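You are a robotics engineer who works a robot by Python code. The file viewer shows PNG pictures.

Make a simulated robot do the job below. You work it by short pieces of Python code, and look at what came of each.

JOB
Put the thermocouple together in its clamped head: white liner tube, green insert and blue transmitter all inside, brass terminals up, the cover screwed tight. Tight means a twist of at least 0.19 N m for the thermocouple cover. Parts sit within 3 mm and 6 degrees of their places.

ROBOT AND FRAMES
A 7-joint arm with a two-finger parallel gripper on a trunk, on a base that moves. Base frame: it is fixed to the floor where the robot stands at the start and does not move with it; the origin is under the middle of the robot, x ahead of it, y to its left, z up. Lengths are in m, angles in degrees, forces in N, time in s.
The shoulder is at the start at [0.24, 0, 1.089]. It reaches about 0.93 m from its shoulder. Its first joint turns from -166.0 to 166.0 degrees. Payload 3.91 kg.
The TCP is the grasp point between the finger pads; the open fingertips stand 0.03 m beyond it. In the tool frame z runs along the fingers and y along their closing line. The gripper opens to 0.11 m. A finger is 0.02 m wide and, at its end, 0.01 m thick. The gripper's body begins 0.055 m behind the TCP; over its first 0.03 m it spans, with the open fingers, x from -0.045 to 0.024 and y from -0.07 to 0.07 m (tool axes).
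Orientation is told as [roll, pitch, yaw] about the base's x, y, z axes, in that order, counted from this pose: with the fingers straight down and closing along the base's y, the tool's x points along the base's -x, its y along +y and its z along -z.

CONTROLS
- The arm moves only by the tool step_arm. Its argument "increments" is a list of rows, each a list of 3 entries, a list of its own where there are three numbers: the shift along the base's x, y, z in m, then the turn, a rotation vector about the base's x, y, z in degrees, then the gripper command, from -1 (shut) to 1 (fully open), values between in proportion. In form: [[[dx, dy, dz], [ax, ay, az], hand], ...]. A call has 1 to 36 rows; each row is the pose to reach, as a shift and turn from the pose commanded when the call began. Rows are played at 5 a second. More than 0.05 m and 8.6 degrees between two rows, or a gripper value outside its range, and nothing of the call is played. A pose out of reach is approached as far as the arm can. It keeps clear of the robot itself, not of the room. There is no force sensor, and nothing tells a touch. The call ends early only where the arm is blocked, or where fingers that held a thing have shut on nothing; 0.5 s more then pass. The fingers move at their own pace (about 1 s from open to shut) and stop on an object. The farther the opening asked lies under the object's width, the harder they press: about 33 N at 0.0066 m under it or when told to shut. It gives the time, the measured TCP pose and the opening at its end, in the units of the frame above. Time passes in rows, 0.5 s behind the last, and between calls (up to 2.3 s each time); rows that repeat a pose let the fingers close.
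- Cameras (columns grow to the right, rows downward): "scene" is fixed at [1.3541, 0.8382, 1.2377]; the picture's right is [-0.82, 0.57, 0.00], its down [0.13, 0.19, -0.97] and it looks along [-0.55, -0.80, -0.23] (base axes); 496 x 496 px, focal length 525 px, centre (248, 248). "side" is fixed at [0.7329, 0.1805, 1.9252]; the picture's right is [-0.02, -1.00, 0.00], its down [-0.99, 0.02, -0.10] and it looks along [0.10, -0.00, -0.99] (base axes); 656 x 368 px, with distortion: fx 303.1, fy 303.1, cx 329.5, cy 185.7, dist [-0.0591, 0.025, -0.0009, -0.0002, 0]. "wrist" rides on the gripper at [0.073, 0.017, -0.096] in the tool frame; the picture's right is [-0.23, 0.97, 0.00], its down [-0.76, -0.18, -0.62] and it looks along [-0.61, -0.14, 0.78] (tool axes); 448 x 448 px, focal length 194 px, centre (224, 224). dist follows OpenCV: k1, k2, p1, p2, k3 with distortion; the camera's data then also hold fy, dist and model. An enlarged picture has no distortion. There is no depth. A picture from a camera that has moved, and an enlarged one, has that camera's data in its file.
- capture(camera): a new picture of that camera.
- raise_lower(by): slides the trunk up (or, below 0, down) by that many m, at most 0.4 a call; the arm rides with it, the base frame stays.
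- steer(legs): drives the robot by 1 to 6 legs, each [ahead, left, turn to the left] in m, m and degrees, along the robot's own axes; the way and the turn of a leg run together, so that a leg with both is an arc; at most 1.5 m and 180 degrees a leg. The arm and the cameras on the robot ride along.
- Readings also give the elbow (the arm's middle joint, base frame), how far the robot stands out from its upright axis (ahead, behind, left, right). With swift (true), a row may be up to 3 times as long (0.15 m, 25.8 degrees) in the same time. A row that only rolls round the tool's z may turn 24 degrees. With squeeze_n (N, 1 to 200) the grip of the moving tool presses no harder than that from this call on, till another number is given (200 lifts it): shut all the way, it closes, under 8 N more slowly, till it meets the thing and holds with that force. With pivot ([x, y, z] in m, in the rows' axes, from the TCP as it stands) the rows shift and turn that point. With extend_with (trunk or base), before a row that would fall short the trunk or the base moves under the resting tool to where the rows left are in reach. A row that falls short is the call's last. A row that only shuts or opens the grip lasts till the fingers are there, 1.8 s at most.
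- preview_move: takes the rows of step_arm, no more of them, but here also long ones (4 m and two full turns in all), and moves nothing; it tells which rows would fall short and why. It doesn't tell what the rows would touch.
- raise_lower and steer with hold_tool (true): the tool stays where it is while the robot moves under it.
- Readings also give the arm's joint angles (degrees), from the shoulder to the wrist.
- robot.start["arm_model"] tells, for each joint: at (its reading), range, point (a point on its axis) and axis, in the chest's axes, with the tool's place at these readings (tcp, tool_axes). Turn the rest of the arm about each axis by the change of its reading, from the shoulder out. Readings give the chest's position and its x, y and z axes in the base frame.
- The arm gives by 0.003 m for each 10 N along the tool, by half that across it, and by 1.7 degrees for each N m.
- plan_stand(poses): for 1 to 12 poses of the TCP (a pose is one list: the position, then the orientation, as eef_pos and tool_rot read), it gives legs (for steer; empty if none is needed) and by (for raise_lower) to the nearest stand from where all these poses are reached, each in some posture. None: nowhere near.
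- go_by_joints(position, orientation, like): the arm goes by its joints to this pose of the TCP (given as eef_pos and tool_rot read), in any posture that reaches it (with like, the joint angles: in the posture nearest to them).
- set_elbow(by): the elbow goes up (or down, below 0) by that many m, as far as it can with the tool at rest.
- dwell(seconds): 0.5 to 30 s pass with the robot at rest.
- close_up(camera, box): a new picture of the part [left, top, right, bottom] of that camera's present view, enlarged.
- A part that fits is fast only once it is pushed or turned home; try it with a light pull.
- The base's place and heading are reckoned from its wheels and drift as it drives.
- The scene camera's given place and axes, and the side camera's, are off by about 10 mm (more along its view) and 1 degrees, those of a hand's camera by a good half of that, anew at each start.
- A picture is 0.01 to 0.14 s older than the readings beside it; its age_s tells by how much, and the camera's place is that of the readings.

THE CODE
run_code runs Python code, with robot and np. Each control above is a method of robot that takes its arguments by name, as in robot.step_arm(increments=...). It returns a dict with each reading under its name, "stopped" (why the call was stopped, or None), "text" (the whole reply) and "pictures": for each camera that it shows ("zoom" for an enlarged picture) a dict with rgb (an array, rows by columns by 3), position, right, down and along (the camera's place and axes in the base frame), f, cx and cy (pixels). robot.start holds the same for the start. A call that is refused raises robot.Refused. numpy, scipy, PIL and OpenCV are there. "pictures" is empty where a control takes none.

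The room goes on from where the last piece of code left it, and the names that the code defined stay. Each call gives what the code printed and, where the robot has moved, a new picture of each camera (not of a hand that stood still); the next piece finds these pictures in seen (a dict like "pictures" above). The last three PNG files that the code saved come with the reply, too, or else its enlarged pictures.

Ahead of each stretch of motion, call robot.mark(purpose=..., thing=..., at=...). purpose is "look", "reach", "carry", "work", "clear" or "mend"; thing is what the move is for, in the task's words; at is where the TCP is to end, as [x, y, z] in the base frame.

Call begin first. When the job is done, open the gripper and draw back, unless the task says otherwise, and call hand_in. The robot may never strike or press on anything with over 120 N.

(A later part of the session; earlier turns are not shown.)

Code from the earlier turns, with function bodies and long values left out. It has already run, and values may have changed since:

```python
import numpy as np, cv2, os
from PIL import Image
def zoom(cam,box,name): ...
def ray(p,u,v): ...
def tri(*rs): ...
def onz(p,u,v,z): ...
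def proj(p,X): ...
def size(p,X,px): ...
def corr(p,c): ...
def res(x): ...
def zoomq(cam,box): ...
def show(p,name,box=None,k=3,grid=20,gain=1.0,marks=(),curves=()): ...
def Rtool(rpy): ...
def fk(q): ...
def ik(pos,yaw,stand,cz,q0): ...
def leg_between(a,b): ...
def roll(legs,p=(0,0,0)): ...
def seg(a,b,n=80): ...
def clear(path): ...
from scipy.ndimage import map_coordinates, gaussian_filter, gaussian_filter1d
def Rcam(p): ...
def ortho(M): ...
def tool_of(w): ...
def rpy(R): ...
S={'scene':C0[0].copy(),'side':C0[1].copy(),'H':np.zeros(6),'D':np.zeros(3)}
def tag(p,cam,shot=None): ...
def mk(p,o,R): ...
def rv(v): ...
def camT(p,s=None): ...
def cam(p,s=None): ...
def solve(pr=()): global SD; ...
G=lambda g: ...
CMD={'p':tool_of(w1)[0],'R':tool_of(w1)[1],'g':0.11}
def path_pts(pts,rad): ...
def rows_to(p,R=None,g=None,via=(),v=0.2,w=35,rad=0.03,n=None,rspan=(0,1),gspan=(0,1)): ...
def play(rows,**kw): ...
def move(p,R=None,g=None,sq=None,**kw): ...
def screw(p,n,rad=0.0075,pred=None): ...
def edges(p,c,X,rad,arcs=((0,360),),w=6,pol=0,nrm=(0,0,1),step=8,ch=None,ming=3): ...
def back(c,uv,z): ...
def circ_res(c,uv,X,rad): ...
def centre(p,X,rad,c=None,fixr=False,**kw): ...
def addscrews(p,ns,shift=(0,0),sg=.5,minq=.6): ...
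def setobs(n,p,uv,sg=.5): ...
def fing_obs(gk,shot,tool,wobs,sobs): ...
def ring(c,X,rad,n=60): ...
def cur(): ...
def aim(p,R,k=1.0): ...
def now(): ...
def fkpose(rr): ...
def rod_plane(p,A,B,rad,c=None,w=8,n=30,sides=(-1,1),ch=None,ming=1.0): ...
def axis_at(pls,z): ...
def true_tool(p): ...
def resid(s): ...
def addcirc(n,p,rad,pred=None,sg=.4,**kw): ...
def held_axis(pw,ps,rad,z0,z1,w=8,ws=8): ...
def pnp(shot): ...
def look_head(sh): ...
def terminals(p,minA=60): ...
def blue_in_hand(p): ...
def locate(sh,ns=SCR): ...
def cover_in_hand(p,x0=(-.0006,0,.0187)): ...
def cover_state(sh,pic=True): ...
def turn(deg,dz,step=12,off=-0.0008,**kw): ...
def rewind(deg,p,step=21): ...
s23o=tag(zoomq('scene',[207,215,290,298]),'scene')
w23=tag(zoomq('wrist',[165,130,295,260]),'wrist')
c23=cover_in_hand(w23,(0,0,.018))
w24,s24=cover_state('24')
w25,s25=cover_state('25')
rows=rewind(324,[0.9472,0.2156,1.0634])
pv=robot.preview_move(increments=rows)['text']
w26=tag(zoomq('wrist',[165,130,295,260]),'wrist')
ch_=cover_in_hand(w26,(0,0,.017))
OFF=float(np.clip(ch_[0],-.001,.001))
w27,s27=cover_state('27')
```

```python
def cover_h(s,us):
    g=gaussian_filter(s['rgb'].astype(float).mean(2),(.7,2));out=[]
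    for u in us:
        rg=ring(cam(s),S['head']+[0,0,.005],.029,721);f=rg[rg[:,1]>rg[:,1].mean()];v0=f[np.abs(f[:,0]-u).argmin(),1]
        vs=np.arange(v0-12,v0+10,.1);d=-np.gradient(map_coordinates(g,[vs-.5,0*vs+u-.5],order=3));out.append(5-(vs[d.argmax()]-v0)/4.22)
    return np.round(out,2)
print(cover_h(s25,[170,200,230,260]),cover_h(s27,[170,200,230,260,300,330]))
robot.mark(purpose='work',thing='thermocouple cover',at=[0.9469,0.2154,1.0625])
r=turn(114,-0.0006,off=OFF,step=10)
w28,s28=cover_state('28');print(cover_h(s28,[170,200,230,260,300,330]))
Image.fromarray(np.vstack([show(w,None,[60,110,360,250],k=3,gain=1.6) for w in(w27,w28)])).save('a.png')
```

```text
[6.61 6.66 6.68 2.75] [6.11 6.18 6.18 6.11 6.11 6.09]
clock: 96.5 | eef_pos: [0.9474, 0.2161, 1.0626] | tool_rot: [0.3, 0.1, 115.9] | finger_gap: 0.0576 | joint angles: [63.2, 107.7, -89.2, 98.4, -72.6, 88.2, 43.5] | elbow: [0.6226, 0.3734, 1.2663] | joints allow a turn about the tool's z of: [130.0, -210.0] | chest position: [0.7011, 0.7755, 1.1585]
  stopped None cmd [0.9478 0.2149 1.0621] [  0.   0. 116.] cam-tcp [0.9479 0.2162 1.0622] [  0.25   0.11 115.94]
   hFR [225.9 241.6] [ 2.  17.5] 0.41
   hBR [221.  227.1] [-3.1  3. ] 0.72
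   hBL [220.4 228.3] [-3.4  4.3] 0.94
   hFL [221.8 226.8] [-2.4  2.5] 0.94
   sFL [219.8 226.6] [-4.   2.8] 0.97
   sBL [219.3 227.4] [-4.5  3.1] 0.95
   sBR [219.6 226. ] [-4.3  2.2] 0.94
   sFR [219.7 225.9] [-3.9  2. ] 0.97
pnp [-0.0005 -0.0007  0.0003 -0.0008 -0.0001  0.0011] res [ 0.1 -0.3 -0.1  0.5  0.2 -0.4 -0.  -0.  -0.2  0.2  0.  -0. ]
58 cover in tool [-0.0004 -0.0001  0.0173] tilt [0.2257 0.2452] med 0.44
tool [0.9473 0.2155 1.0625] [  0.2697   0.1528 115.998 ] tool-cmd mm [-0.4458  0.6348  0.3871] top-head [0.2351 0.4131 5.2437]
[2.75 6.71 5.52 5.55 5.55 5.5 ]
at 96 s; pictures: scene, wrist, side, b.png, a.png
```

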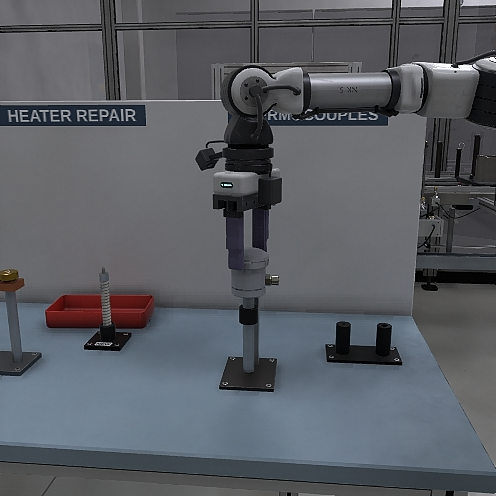

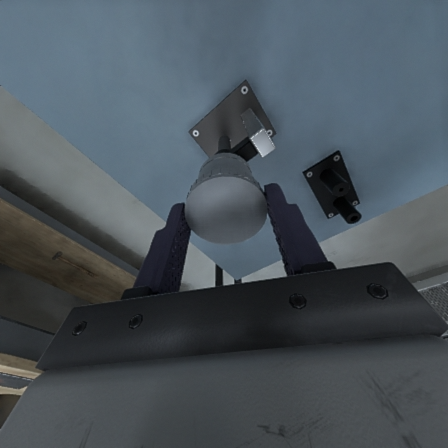

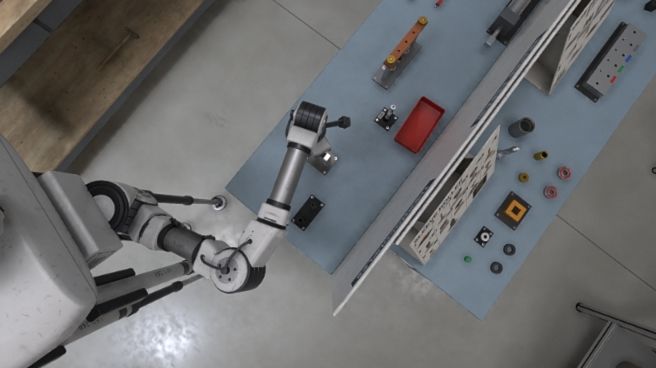

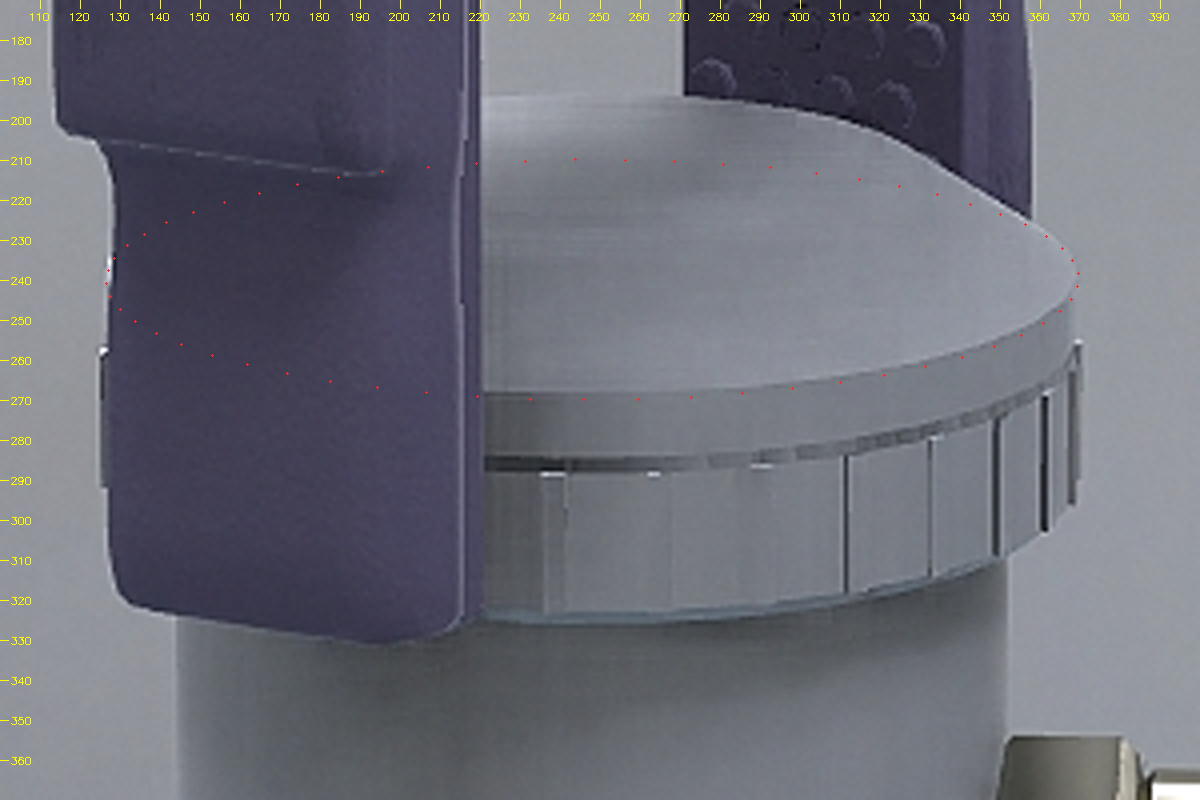

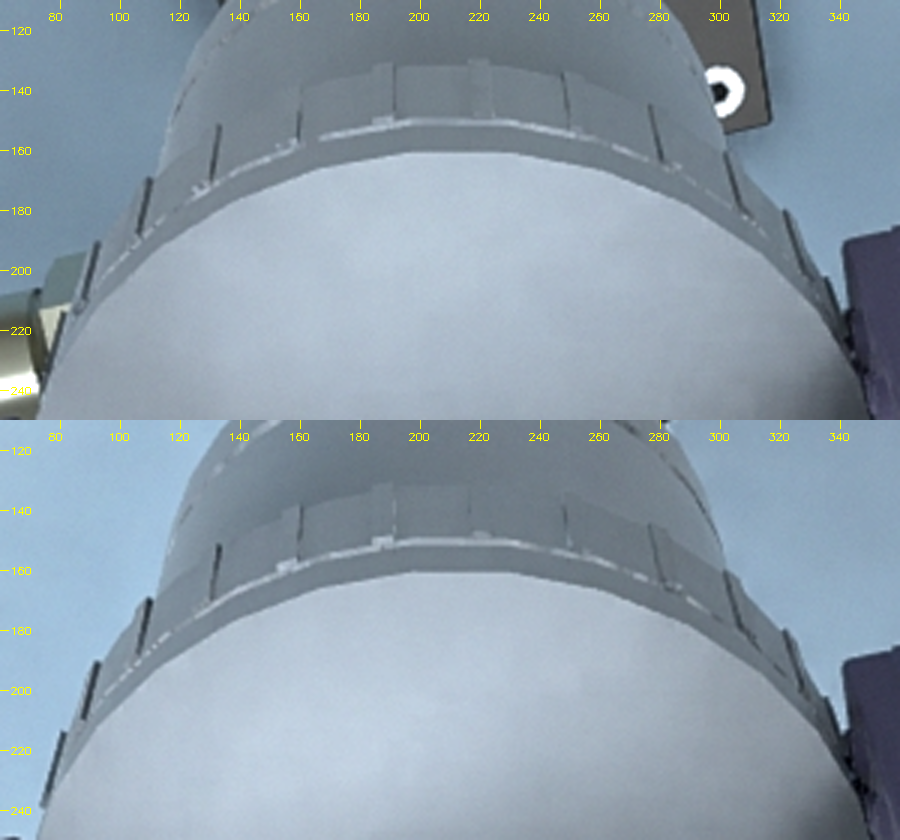

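```python
robot.mark(purpose='work',thing='thermocouple cover',at=[0.9469,0.2154,1.062])
r=turn(54,-0.0003,off=OFF,step=8)
w29,s29=cover_state('29');print(cover_h(s29,[170,200,230,260,300,330]))
Image.fromarray(np.vstack([show(w,None,[60,110,360,250],k=3,gain=1.6) for w in(w28,w29)])).save('a.png')
```

```text
clock: 98.4 | eef_pos: [0.9472, 0.2161, 1.0623] | tool_rot: [0.2, 0.2, 61.7] | finger_gap: 0.0576 | joint angles: [63.2, 109.0, -90.6, 98.4, -71.3, 86.9, 97.2] | elbow: [0.6213, 0.3748, 1.2757] | joints allow a turn about the tool's z of: [80.0, -270.0] | chest position: [0.7007, 0.7752, 1.1588]
  stopped None cmd [0.9473 0.2149 1.0618] [ 0.  0. 62.] cam-tcp [0.9463 0.2158 1.0616] [ 0.18  0.06 61.71]
   hFR [226.6 223.9] [ 2.4 -0.1] 0.95
   hBR [227.6 225. ] [3.8 1.1] 0.94
   hBL [228.4 224.4] [4.6 0.3] 0.94
   hFL [227.1 223.5] [ 3.  -0.6] 0.95
   sFL [227.3 226.6] [3.1 2.5] 0.96
   sBL [227.   89.4] [2.8 3.7] 0.95
   sFR [259.5 227.7] [0.1 3.8] 0.96
pnp [ 0.0005 -0.0006  0.0007 -0.0001  0.0001  0.0018] res [ 0.2  0.1 -0.1 -0.3 -0.2 -0.1  0.2  0.2 -1.  -0.1  0.4  0.4  0.2 -0.1]
54 cover in tool [-0.0004 -0.      0.0173] tilt [0.1359 0.0546] med 0.29
tool [0.9468 0.2151 1.0622] [ 0.1829  0.0675 61.8076] tool-cmd mm [-0.5638  0.2511  0.4417] top-head [0.0143 0.1103 4.9915]
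[5.19 5.24 5.26 5.24 5.17 5.19]
at 98 s; pictures: scene, wrist, side, b.png, a.png
```

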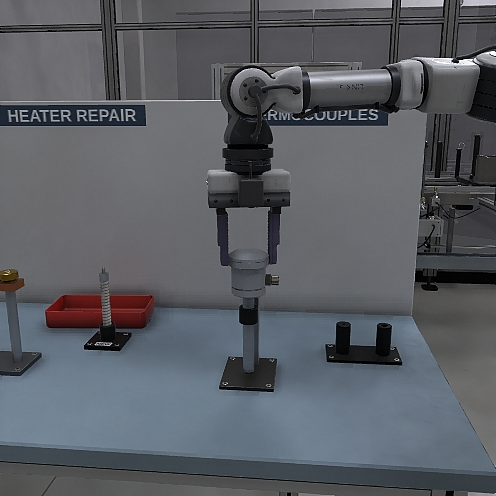

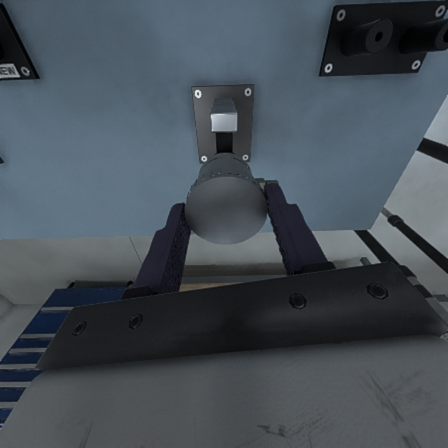

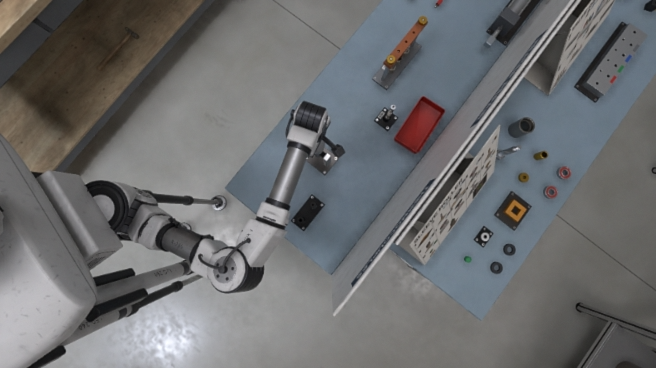

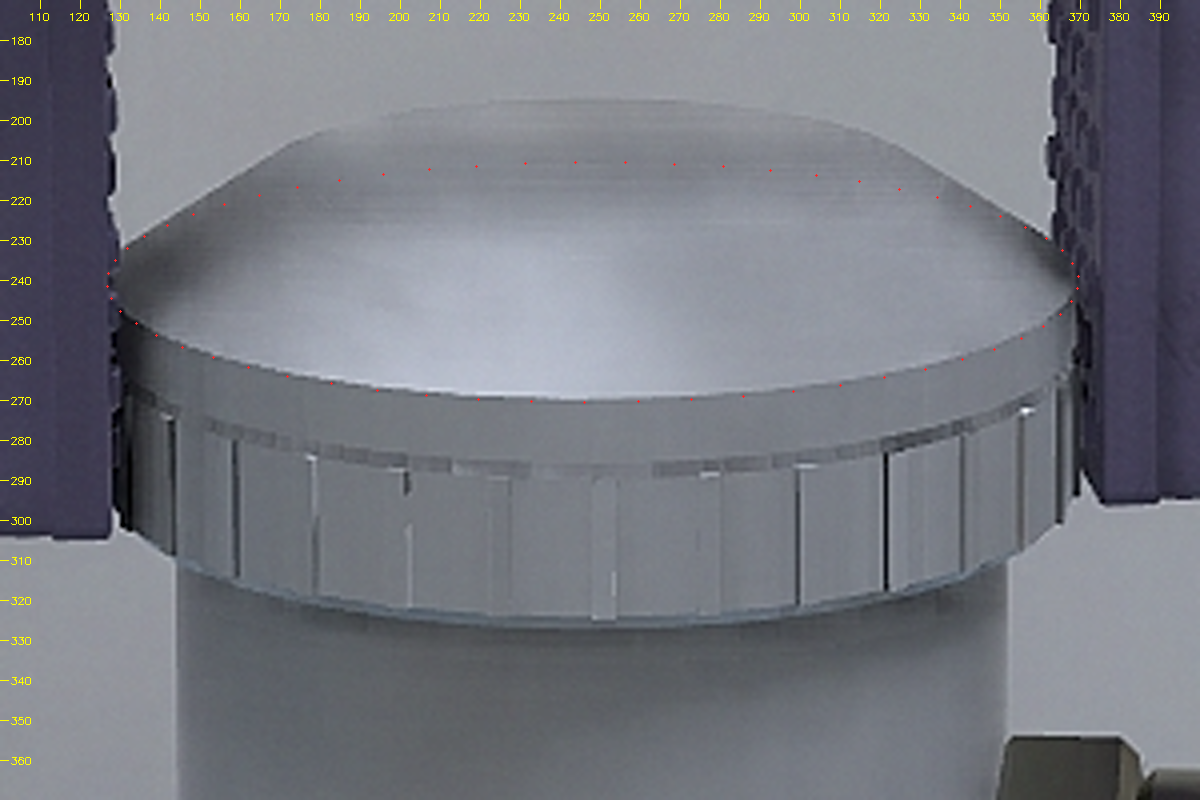

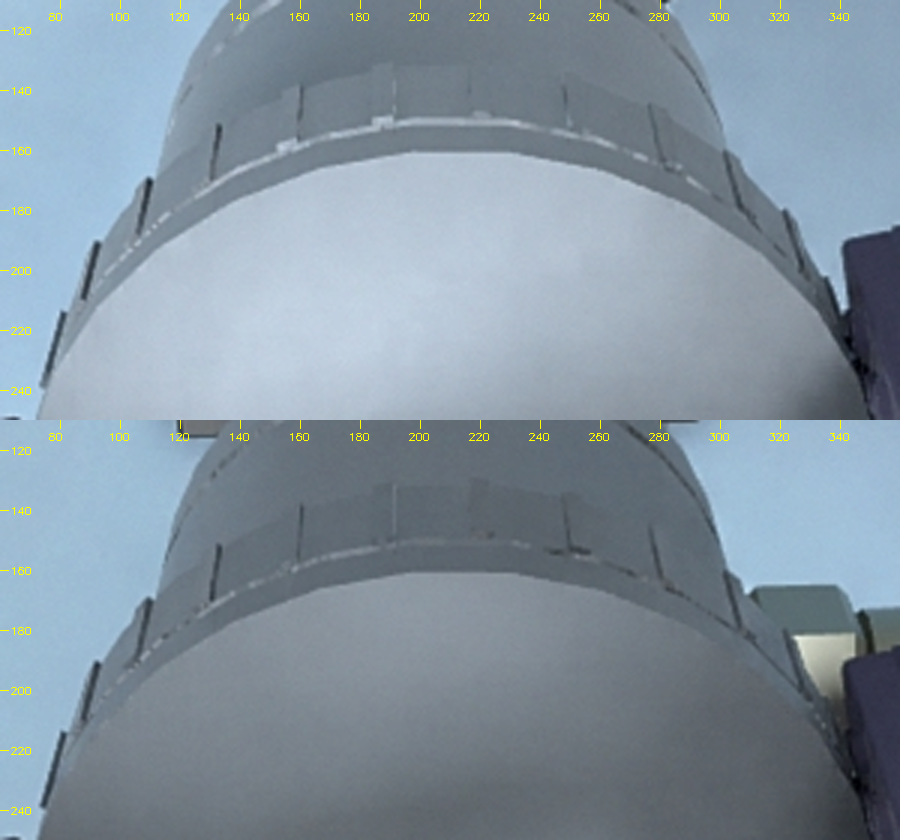

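```python
robot.mark(purpose='work',thing='thermocouple cover',at=[0.9469,0.2154,1.0617])
r=turn(67,-0.0004,off=OFF,step=10)
w30,s30=cover_state('30');print(cover_h(s30,[170,200,230,250]))
Image.fromarray(np.vstack([show(w,None,[60,110,360,250],k=3,gain=1.6) for w in(w29,w30)])).save('a.png')
```

```text
clock: 100.4 | eef_pos: [0.9476, 0.2182, 1.0617] | tool_rot: [0.2, 0.0, -5.3] | finger_gap: 0.0576 | joint angles: [63.2, 112.0, -93.2, 98.3, -68.4, 84.0, 163.0] | elbow: [0.6259, 0.3832, 1.2891] | joints allow a turn about the tool's z of: [10.0, -340.0] | chest position: [0.7008, 0.7754, 1.1586]
  stopped None cmd [0.9471 0.2153 1.0614] [ 0.  0. -5.] cam-tcp [0.9472 0.2162 1.0622] [ 0.22 -0.03 -5.32]
   hFR [228.  226.6] [4.1 2.3] 0.95
   hBR [228.6 226. ] [4.7 2.2] 0.95
   hBL [224.1 224.1] [0. 0.] 0.47
   hFL [214.4 252. ] [-9.9 27.8] 0.29
pnp [-0.0006 -0.0006 -0.0002 -0.0009  0.0007  0.0006] res [-0.1 -0.1 -0.   0.1]
58 cover in tool [-0.0004 -0.      0.0174] tilt [0.1557 0.1533] med 0.44
tool [0.9466 0.2156 1.062 ] [ 0.1638  0.0036 -5.2873] tool-cmd mm [-0.4537  0.2168  0.5961] top-head [0.1376 0.1545 4.7111]
[4.88 4.81 4.81 4.88]
at 100 s; pictures: scene, wrist, side, b.png, a.png
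```

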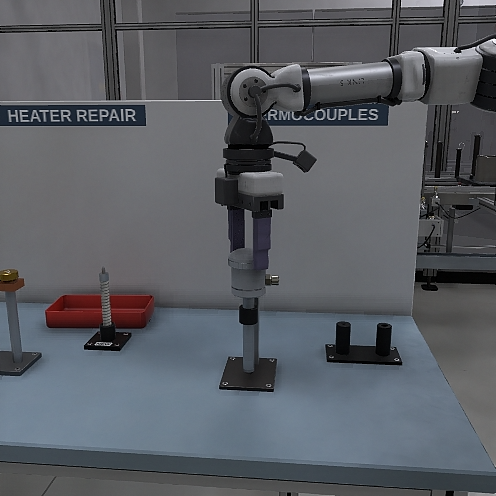

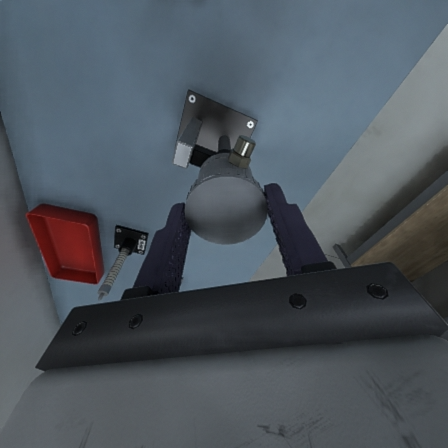

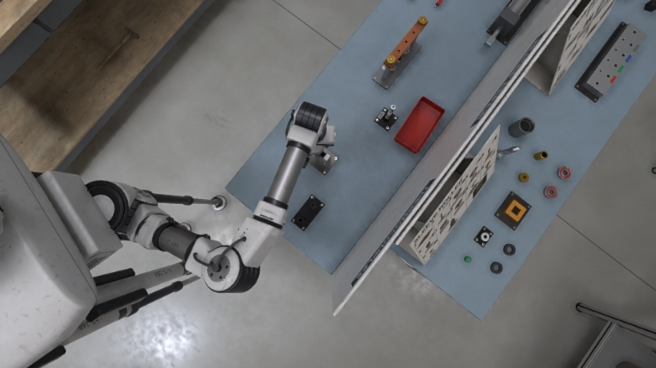

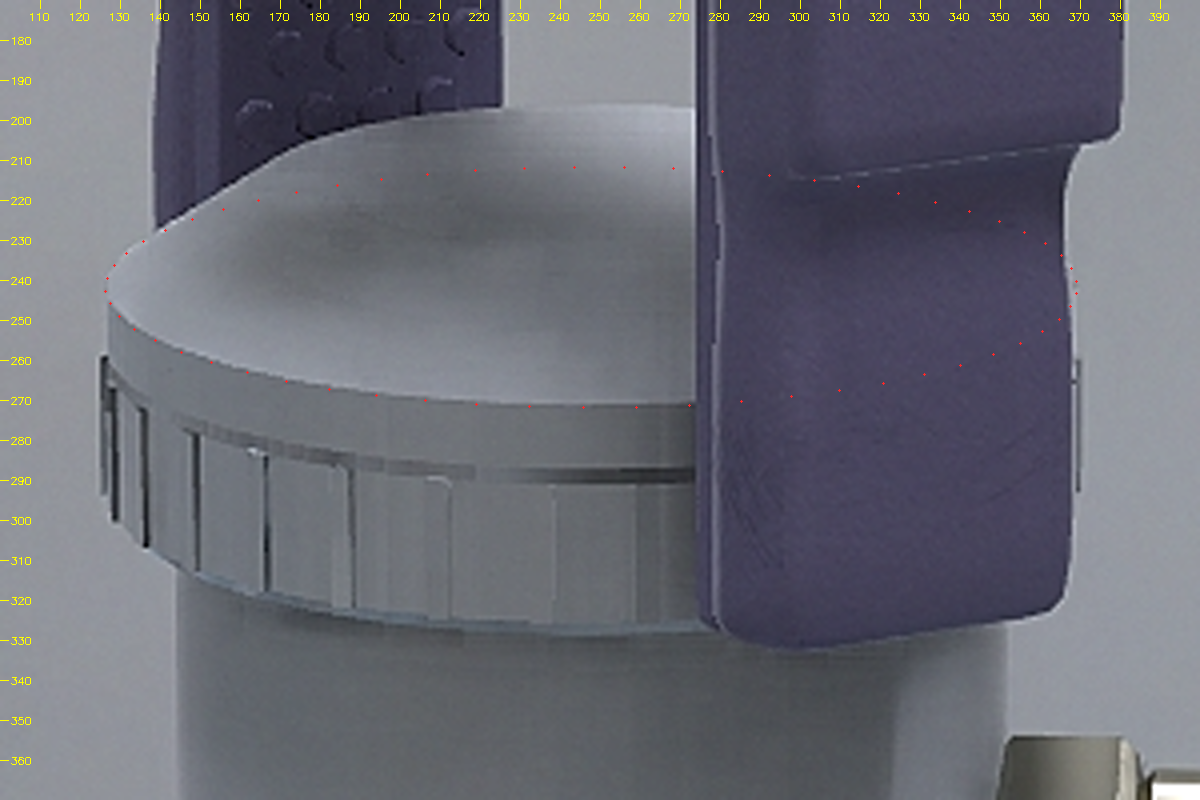

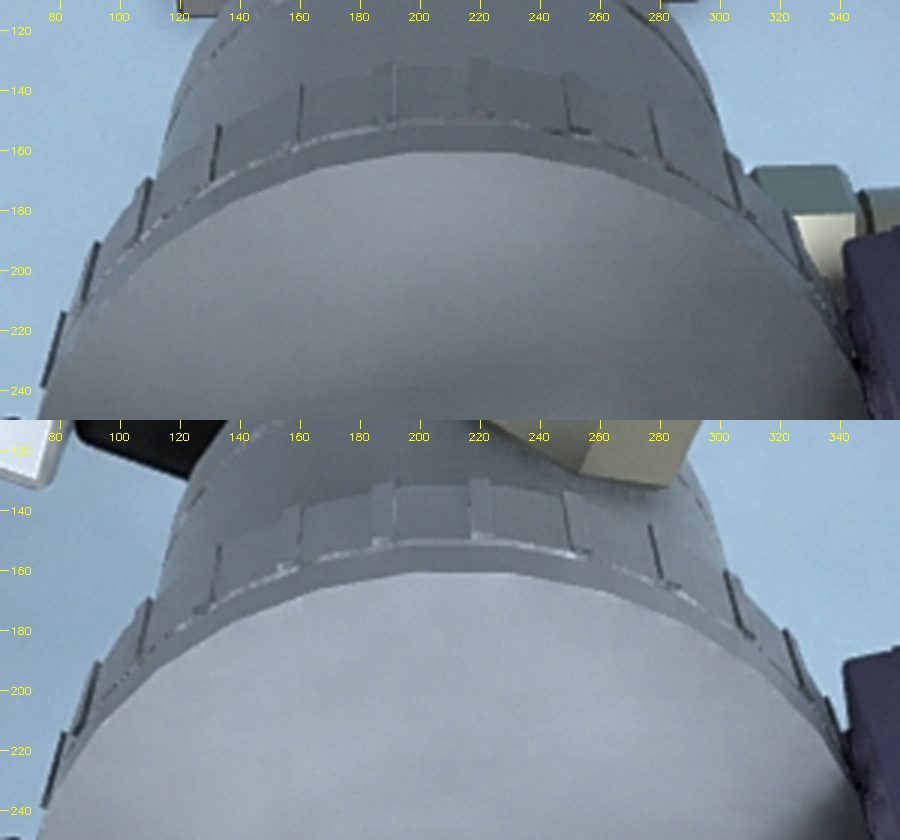

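```python
robot.mark(purpose='work',thing='thermocouple cover',at=[0.9469,0.2154,1.0612])
rows=rewind(240,[0.9472,0.2155,1.0616]);pv=robot.preview_move(increments=rows)['text'];assert 'every row' in pv
r=play(rows[:-1]);r=play([[[0,0,0],[0,0,0],-1]],squeeze_n=13)
w31=tag(zoomq('wrist',[165,130,295,260]),'wrist');ch_=cover_in_hand(w31,(0,0,.017))
OFF=float(np.clip(ch_[0],-.001,.001))
r=turn(114,-0.0006,off=OFF,step=10)
w32,s32=cover_state('32');print(cover_h(s32,[170,200,230,260,300,330]))
Image.fromarray(np.vstack([show(w,None,[60,110,360,250],k=3,gain=1.6) for w in(w31,w32)])).save('a.png')
```

```text
clock: 103.8 | eef_pos: [0.9481, 0.218, 1.0616] | tool_rot: [0.0, 0.0, -125.1] | finger_gap: 0.0685 | joint angles: [62.2, 96.5, -79.9, 98.6, -82.1, 98.8, -73.1] | elbow: [0.6183, 0.3599, 1.2079] | joints allow a turn about the tool's z of: [250.0, -100.0] | chest position: [0.7007, 0.7752, 1.1589]
  stopped None cmd [0.9472 0.2155 1.0616] [   0.    0. -125.] cam-tcp [0.9475 0.2157 1.0619] [   0.07   -0.13 -125.02]
clock: 105.0 | eef_pos: [0.9479, 0.2182, 1.0617] | tool_rot: [-0.1, 0.0, -125.1] | finger_gap: 0.0567 | joint angles: [62.2, 96.5, -79.9, 98.6, -82.1, 98.9, -73.0] | elbow: [0.6183, 0.3599, 1.2079] | joints allow a turn about the tool's z of: [250.0, -100.0] | chest position: [0.7007, 0.7752, 1.1589]
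  stopped None cmd [0.9472 0.2155 1.0616] [   0.    0. -125.] cam-tcp [0.9473 0.216  1.0621] [   0.02   -0.13 -125.03]
58 cover in tool [ 0.0001 -0.0001  0.0173] tilt [0.0953 0.4185] med 0.57
clock: 108.4 | eef_pos: [0.9464, 0.2162, 1.0623] | tool_rot: [-0.1, -0.4, 121.3] | finger_gap: 0.0576 | joint angles: [62.8, 101.5, -84.3, 98.2, -77.4, 94.1, 39.5] | elbow: [0.6186, 0.3647, 1.2326] | joints allow a turn about the tool's z of: [140.0, -210.0] | chest position: [0.7009, 0.7754, 1.1584]
  stopped None cmd [0.9472 0.2156 1.061 ] [  0.   0. 121.] cam-tcp [0.9474 0.2161 1.0621] [ -0.18  -0.4  121.27]
   hFR [217.8 246.2] [-6.1 22.3] 0.2
   hBR [220.1 227.8] [-3.9  3.9] 0.39
   hBL [218.9 228.7] [-5.   4.7] 0.93
   hFL [219.2 227.9] [-4.8  3.9] 0.94
   sFL [219.8 227.6] [-4.3  3.8] 0.97
   sBL [219.3 227.6] [-4.6  3.9] 0.95
   sBR [220.2 227.2] [-4.   3.4] 0.93
   sFR [220.  227.5] [-3.7  3.4] 0.96
pnp [-0.0008 -0.0008 -0.0006 -0.0015  0.0004  0.0007] res [-0.2 -0.1  0.3  0.1  0.1 -0.2  0.2  0.1 -0.1  0.  -0.2 -0.1]
59 cover in tool [ 0.0002 -0.0001  0.0172] tilt [-0.0776  0.8154] med 0.57
tool [0.9467 0.2154 1.0615] [ -0.1152  -0.3374 121.3062] tool-cmd mm [-0.5126 -0.2153  0.4545] top-head [-0.0645 -0.0325  4.3349]
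[2.87 6.21 7.39 4.31 4.24 4.29]
at 108 s; pictures: scene, wrist, side, b.png, a.png
```

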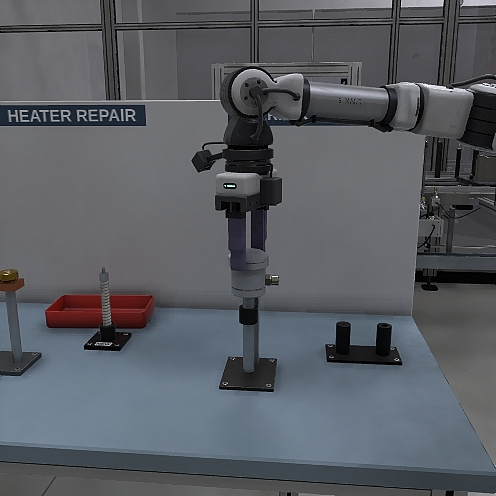

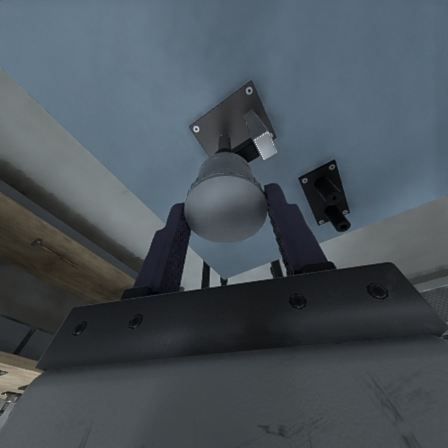

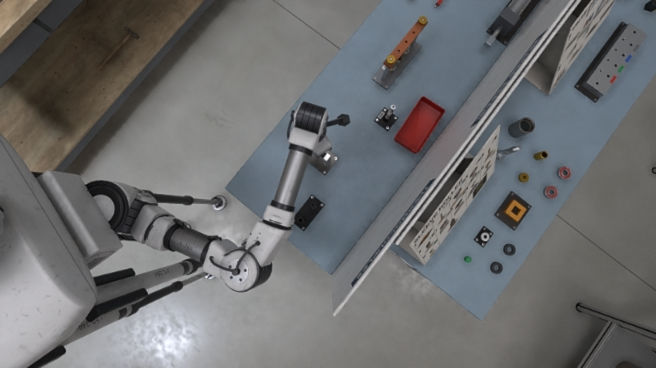

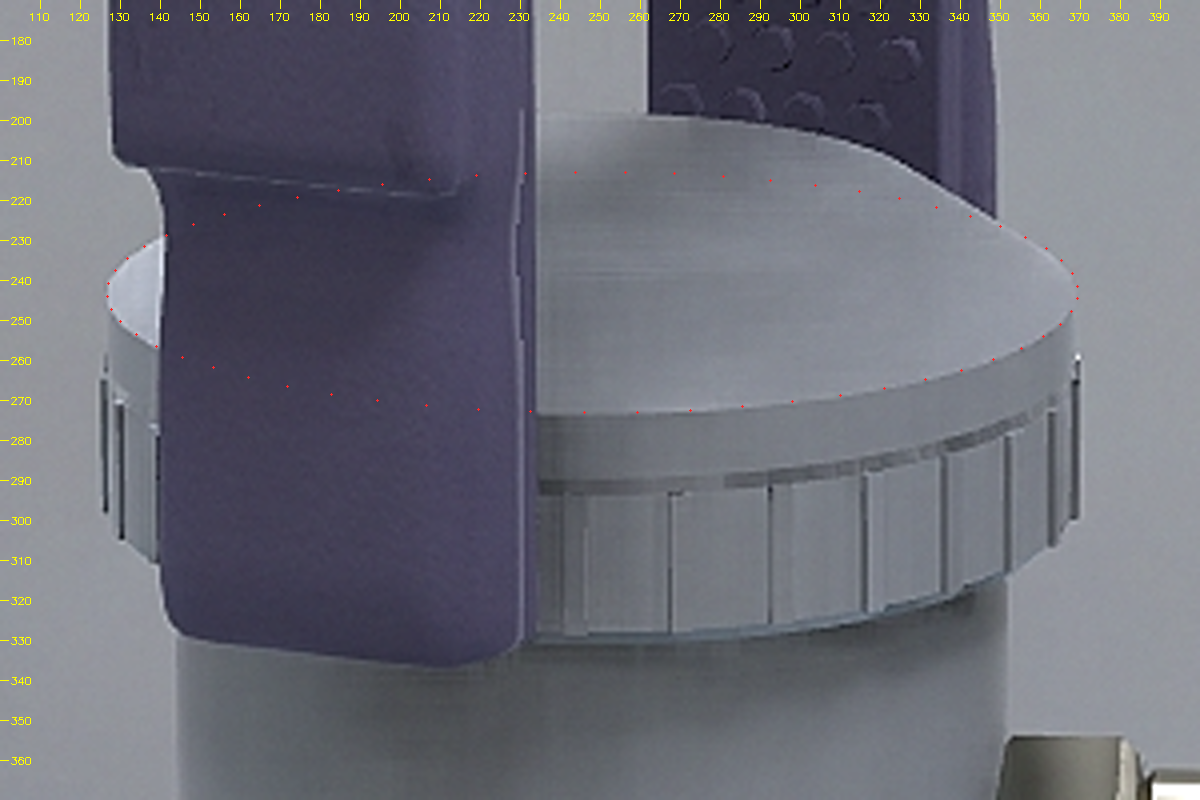

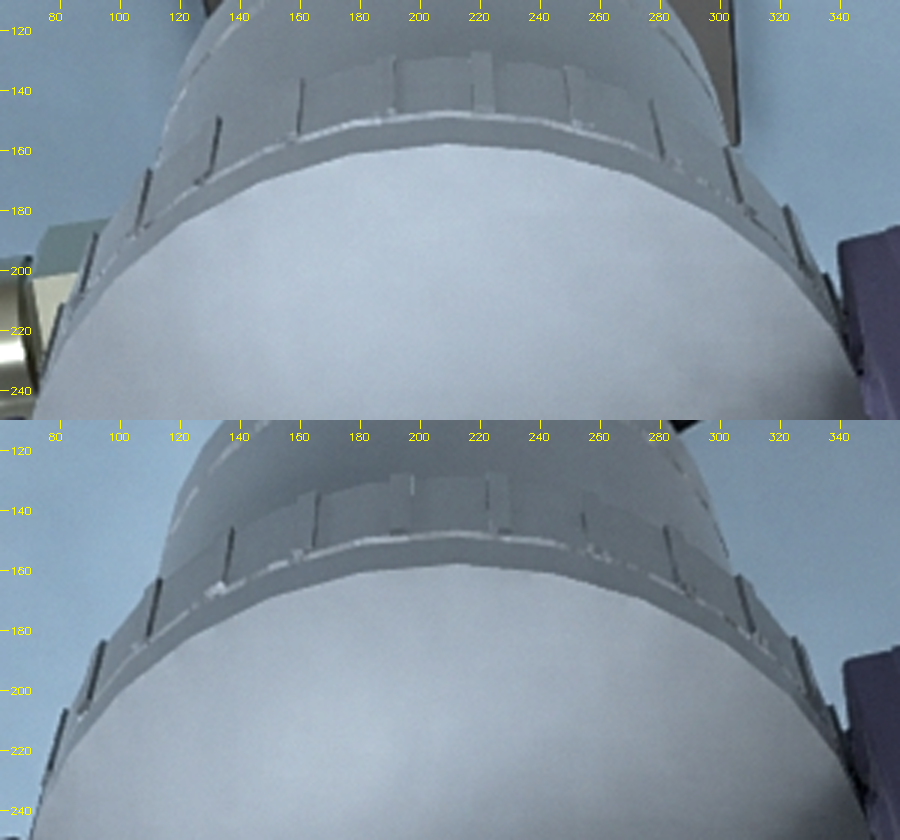

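```python
robot.mark(purpose='work',thing='thermocouple cover',at=[0.9469,0.2154,1.0615])
r=turn(8,0.0002,off=0,step=2.7,squeeze_n=17)
w33,s33=cover_state('33');print(cover_h(s33,[260,300,330]))
Image.fromarray(np.vstack([show(w,None,[60,110,360,250],k=3,gain=1.6) for w in(w32,w33)])).save('a.png')
Image.fromarray(np.vstack([show(w,None,[110,240,390,345],k=4,gain=1.6,grid=10) for w in(s32,s33)])).save('b.png')
```

```text
clock: 109.6 | eef_pos: [0.9464, 0.2163, 1.0624] | tool_rot: [-0.1, -0.1, 113.4] | finger_gap: 0.0575 | joint angles: [63.0, 102.1, -84.7, 98.5, -77.1, 93.3, 47.4] | elbow: [0.6176, 0.3662, 1.2354] | joints allow a turn about the tool's z of: [130.0, -220.0] | chest position: [0.7007, 0.7752, 1.1583]
  stopped None cmd [0.9472 0.2156 1.0612] [  0.   0. 113.] cam-tcp [0.9468 0.2176 1.0615] [ -0.16  -0.04 113.34]
   hFR [227.7 241.5] [ 3.9 17.7] 0.31
   hBR [220.8 234.1] [-3.4 10.2] 0.88
   hBL [221.8 236.5] [-2.4 12.4] 0.93
   hFL [222.8 232.8] [-1.5  9. ] 0.94
   sFL [219.3 232.5] [-4.8  8.5] 0.97
   sBL [218.1 233.4] [-6.   9.6] 0.94
   sBR [217.6 231.4] [-6.2  7.3] 0.96
   sFR [218.2 230.7] [-5.5  6.5] 0.97
pnp [-0.     -0.002  -0.0001 -0.0008  0.0007  0.002 ] res [-0.1 -0.1 -0.3 -0.1  0.3  0.2  0.1 -0.3  0.1  0.  -0.3  0.2  0.3  0.1]
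58 cover in tool [ 0.0002 -0.0001  0.0173] tilt [-0.2734  0.4324] med 0.42
tool [0.9468 0.2156 1.0614] [ -0.1051  -0.0136 113.4544] tool-cmd mm [-0.423   0.0333  0.2411] top-head [0.0309 0.0708 4.2588]
[4.22 4.22 4.24]
at 110 s; pictures: scene, wrist, side, a.png, b.png
```

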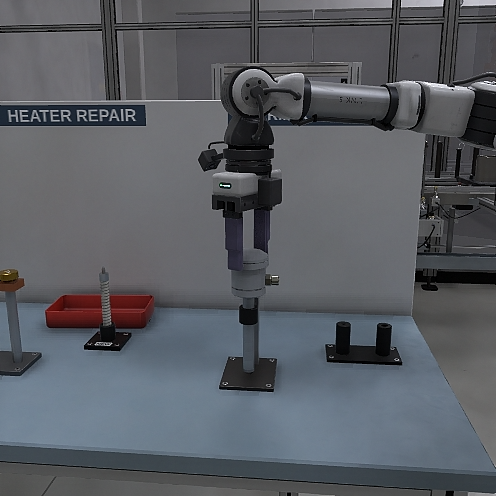

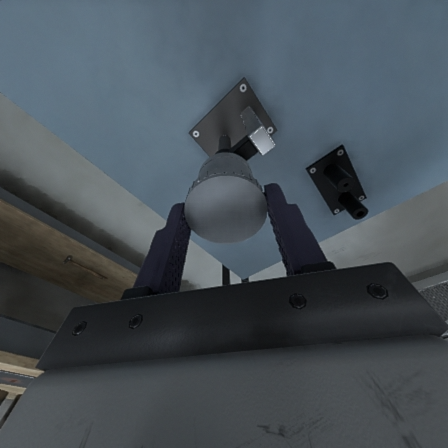

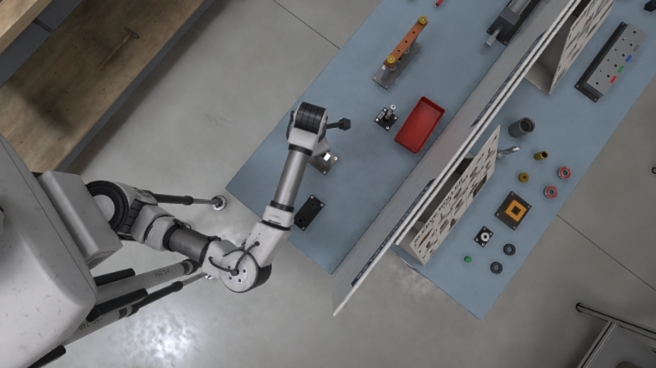

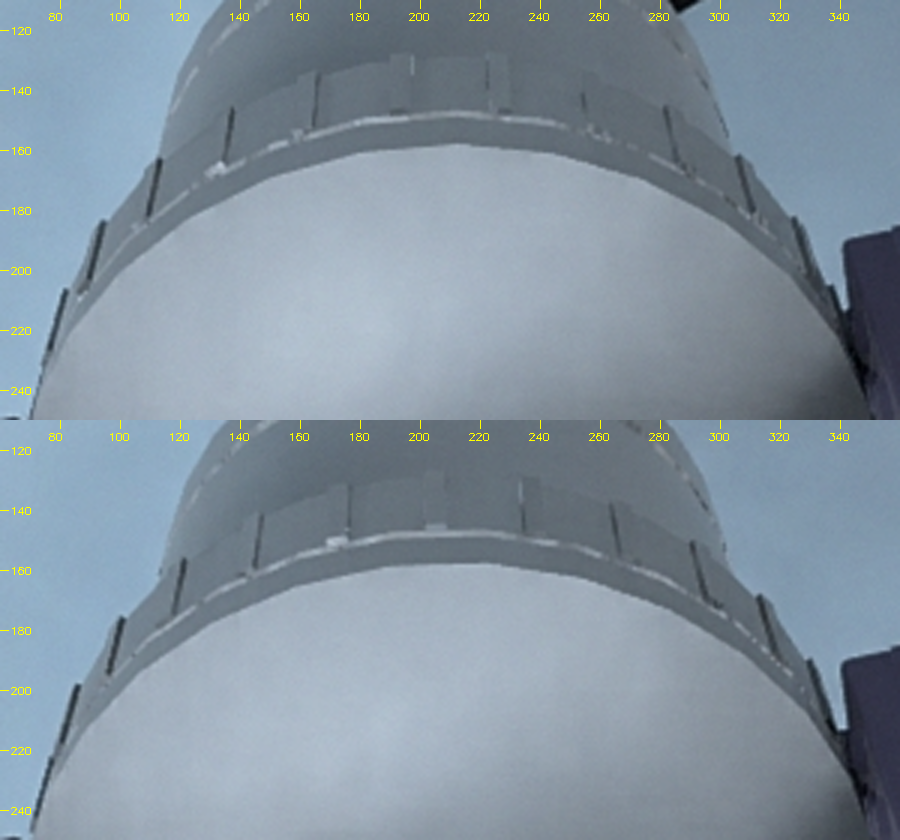

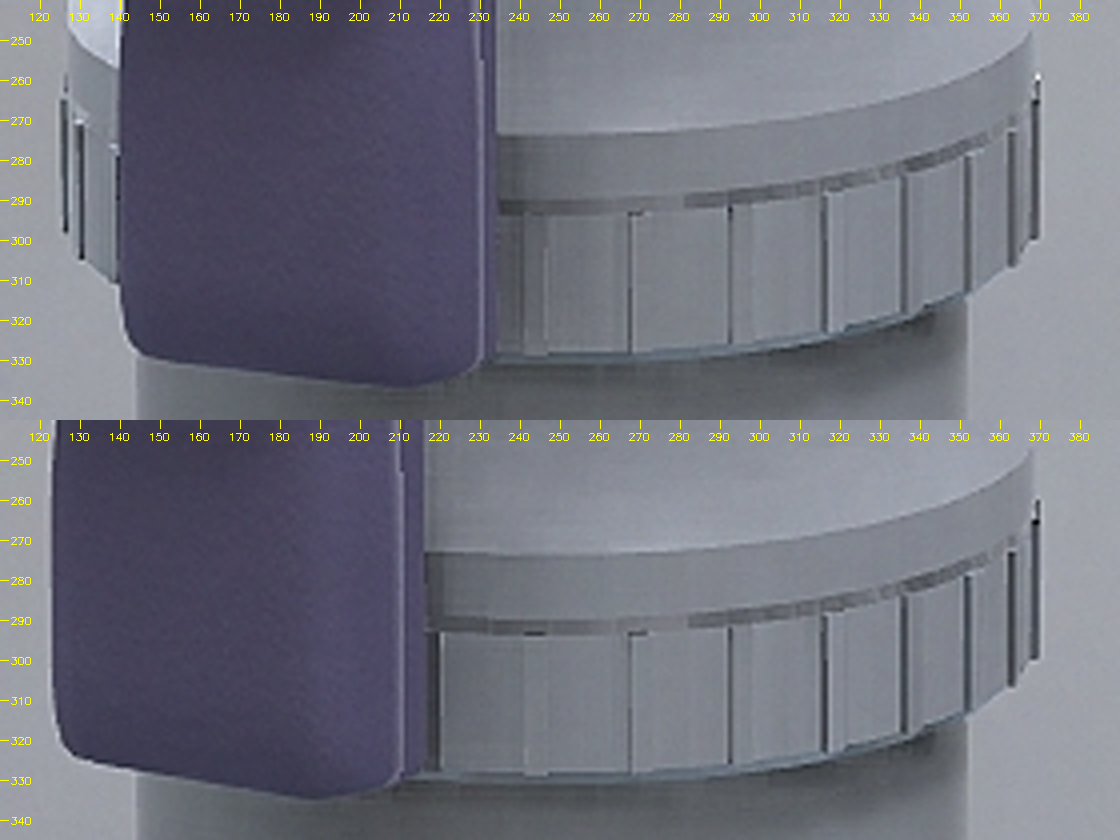

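```python
robot.mark(purpose='clear',thing='thermocouple cover',at=[0.9469,0.2154,1.0615])
r=play([[[0,0,0],[0,0,0],G(0.075)]])
w34=tag(zoomq('wrist',[165,130,295,260]),'wrist','34');locate('34');s34=tag(zoomq('scene',[207,215,290,298]),'scene')
print('yaw held',rpy(true_tool(w33)[1]),'released',rpy(true_tool(w34)[1]));print(cover_h(s34,[260,300,330]))
Image.fromarray(np.vstack([show(w,None,[110,240,390,345],k=4,gain=1.6,grid=10) for w in(s33,s34)])).save('b.png')
```

```text
clock: 110.4 | eef_pos: [0.9464, 0.2163, 1.0624] | tool_rot: [0.0, -0.1, 112.8] | finger_gap: 0.0752 | joint angles: [63.0, 102.1, -84.7, 98.5, -77.1, 93.3, 47.9] | elbow: [0.6176, 0.3662, 1.2354] | joints allow a turn about the tool's z of: [130.0, -220.0] | chest position: [0.7007, 0.7752, 1.1583]
  stopped None cmd [0.9472 0.2156 1.0612] [  0.   0. 113.] cam-tcp [0.9458 0.217  1.0622] [ -0.17  -0.1  112.93]
   hFR [213.  242.4] [-11.   18.1] 0.24
   hBR [226.1 232.5] [1.8 8.3] 0.9
   hBL [225.9 234.1] [2.  9.8] 0.93
   hFL [226.6 233. ] [2.3 8.8] 0.94
   sFL [225.2 230.3] [1.  6.5] 0.97
   sBL [224.8 231.2] [0.6 7. ] 0.94
   sBR [224.6 229.1] [0.7 5.2] 0.96
   sFR [225.3 229.3] [1.3 5. ] 0.97
pnp [ 0.001  -0.0014 -0.0007 -0.001   0.0009 -0.0009] res [-0.5 -0.3 -0.2  0.4  0.3 -0.4  0.3 -0.1  0.3 -0.1  0.1  0.2 -0.4  0.2]
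yaw held [ -0.1051  -0.0136 113.4544] released [ -0.107   -0.0604 112.8823]
[4.22 4.22 4.27]
at 110 s; pictures: scene, wrist, side, b.png
```

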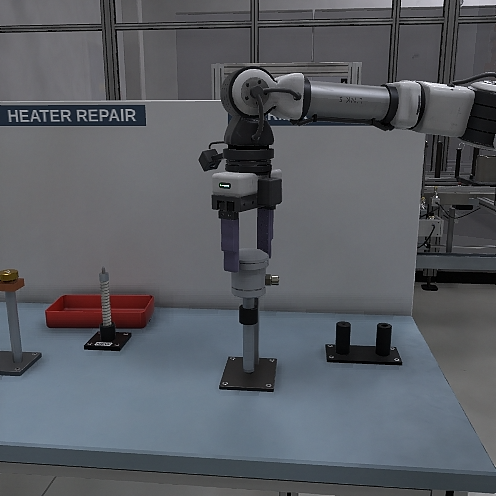

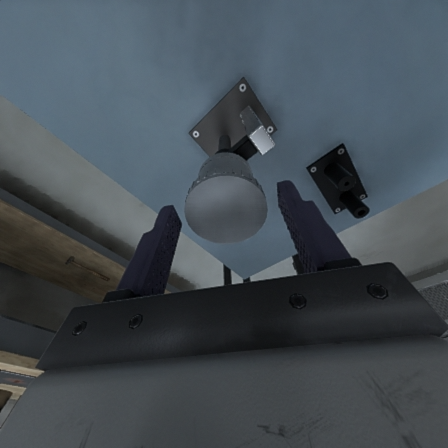

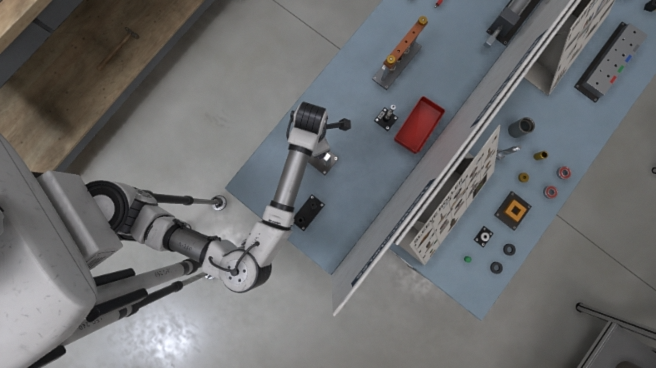

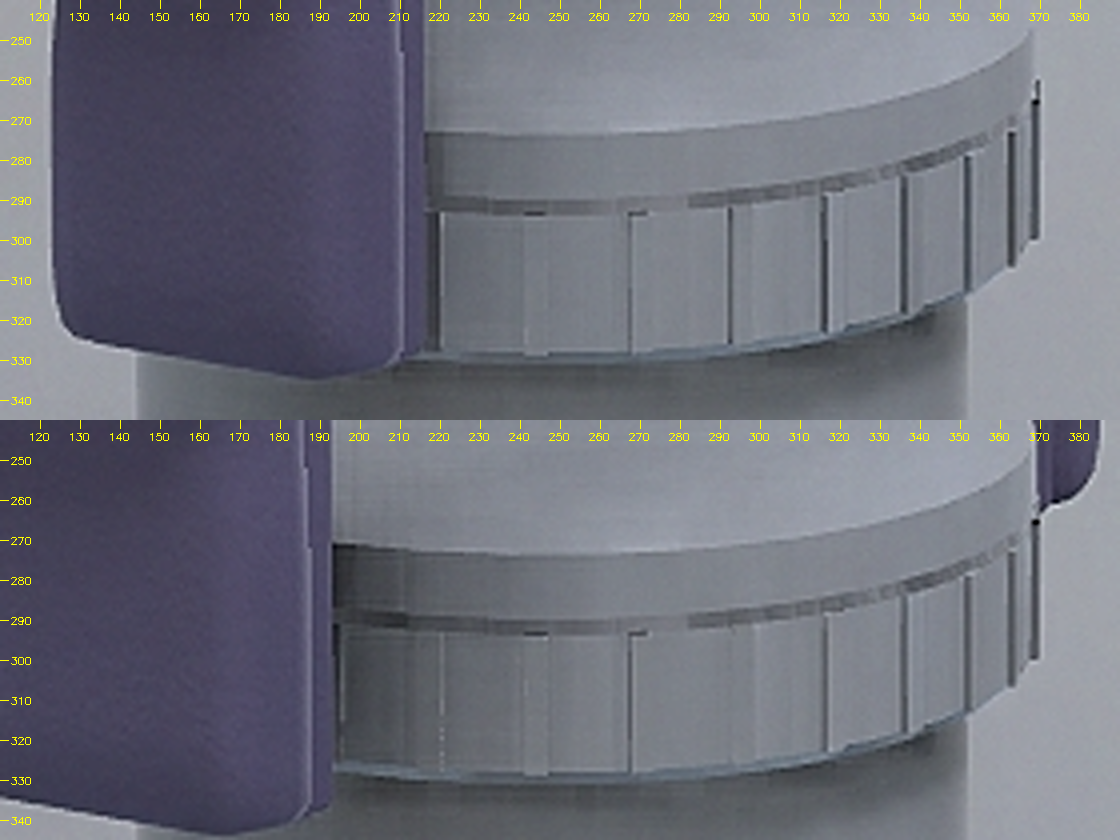

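```python
p0=CMD['p'].copy();p1=p0+[0.0,0.06,0.125]
robot.mark(purpose='clear',thing='thermocouple cover',at=p1.tolist())
r=move(p1,g=0.11,via=[p0+[0,0,.07]],rad=0.035,v=0.14)
sf=tag(zoomq('scene',[205,240,365,400]),'scene');show(sf,'a',k=2,gain=1.3,grid=0)
a=robot.start['pictures']['scene']['rgb'];b=robot.capture(camera='scene')['pictures']['scene']['rgb']
Image.fromarray(np.vstack([show(x,None,[0,235,496,445],k=2,grid=0,gain=1.2) for x in(a,b)])).save('b.png')
print(cover_h(tag(zoomq('scene',[207,215,290,298]),'scene'),[170,200,230,260,300,330]))
```

```text
clock: 112.3 | eef_pos: [0.9472, 0.2763, 1.1845] | tool_rot: [0.1, -0.2, 112.7] | finger_gap: 0.1087 | joint angles: [65.3, 112.1, -72.7, 100.7, -64.5, 101.8, 53.0] | elbow: [0.6135, 0.3936, 1.3042] | joints allow a turn about the tool's z of: [70.0, -230.0] | chest position: [0.7008, 0.7752, 1.1583]
  stopped None cmd [0.9472 0.2756 1.1862] [  0.   0. 113.] cam-tcp [0.9468 0.2757 1.1868] [  0.03  -0.28 112.82]
[4.22 4.29 4.29 4.17 4.22 4.22]
at 112 s; pictures: scene, wrist, side, a.png, b.png
```

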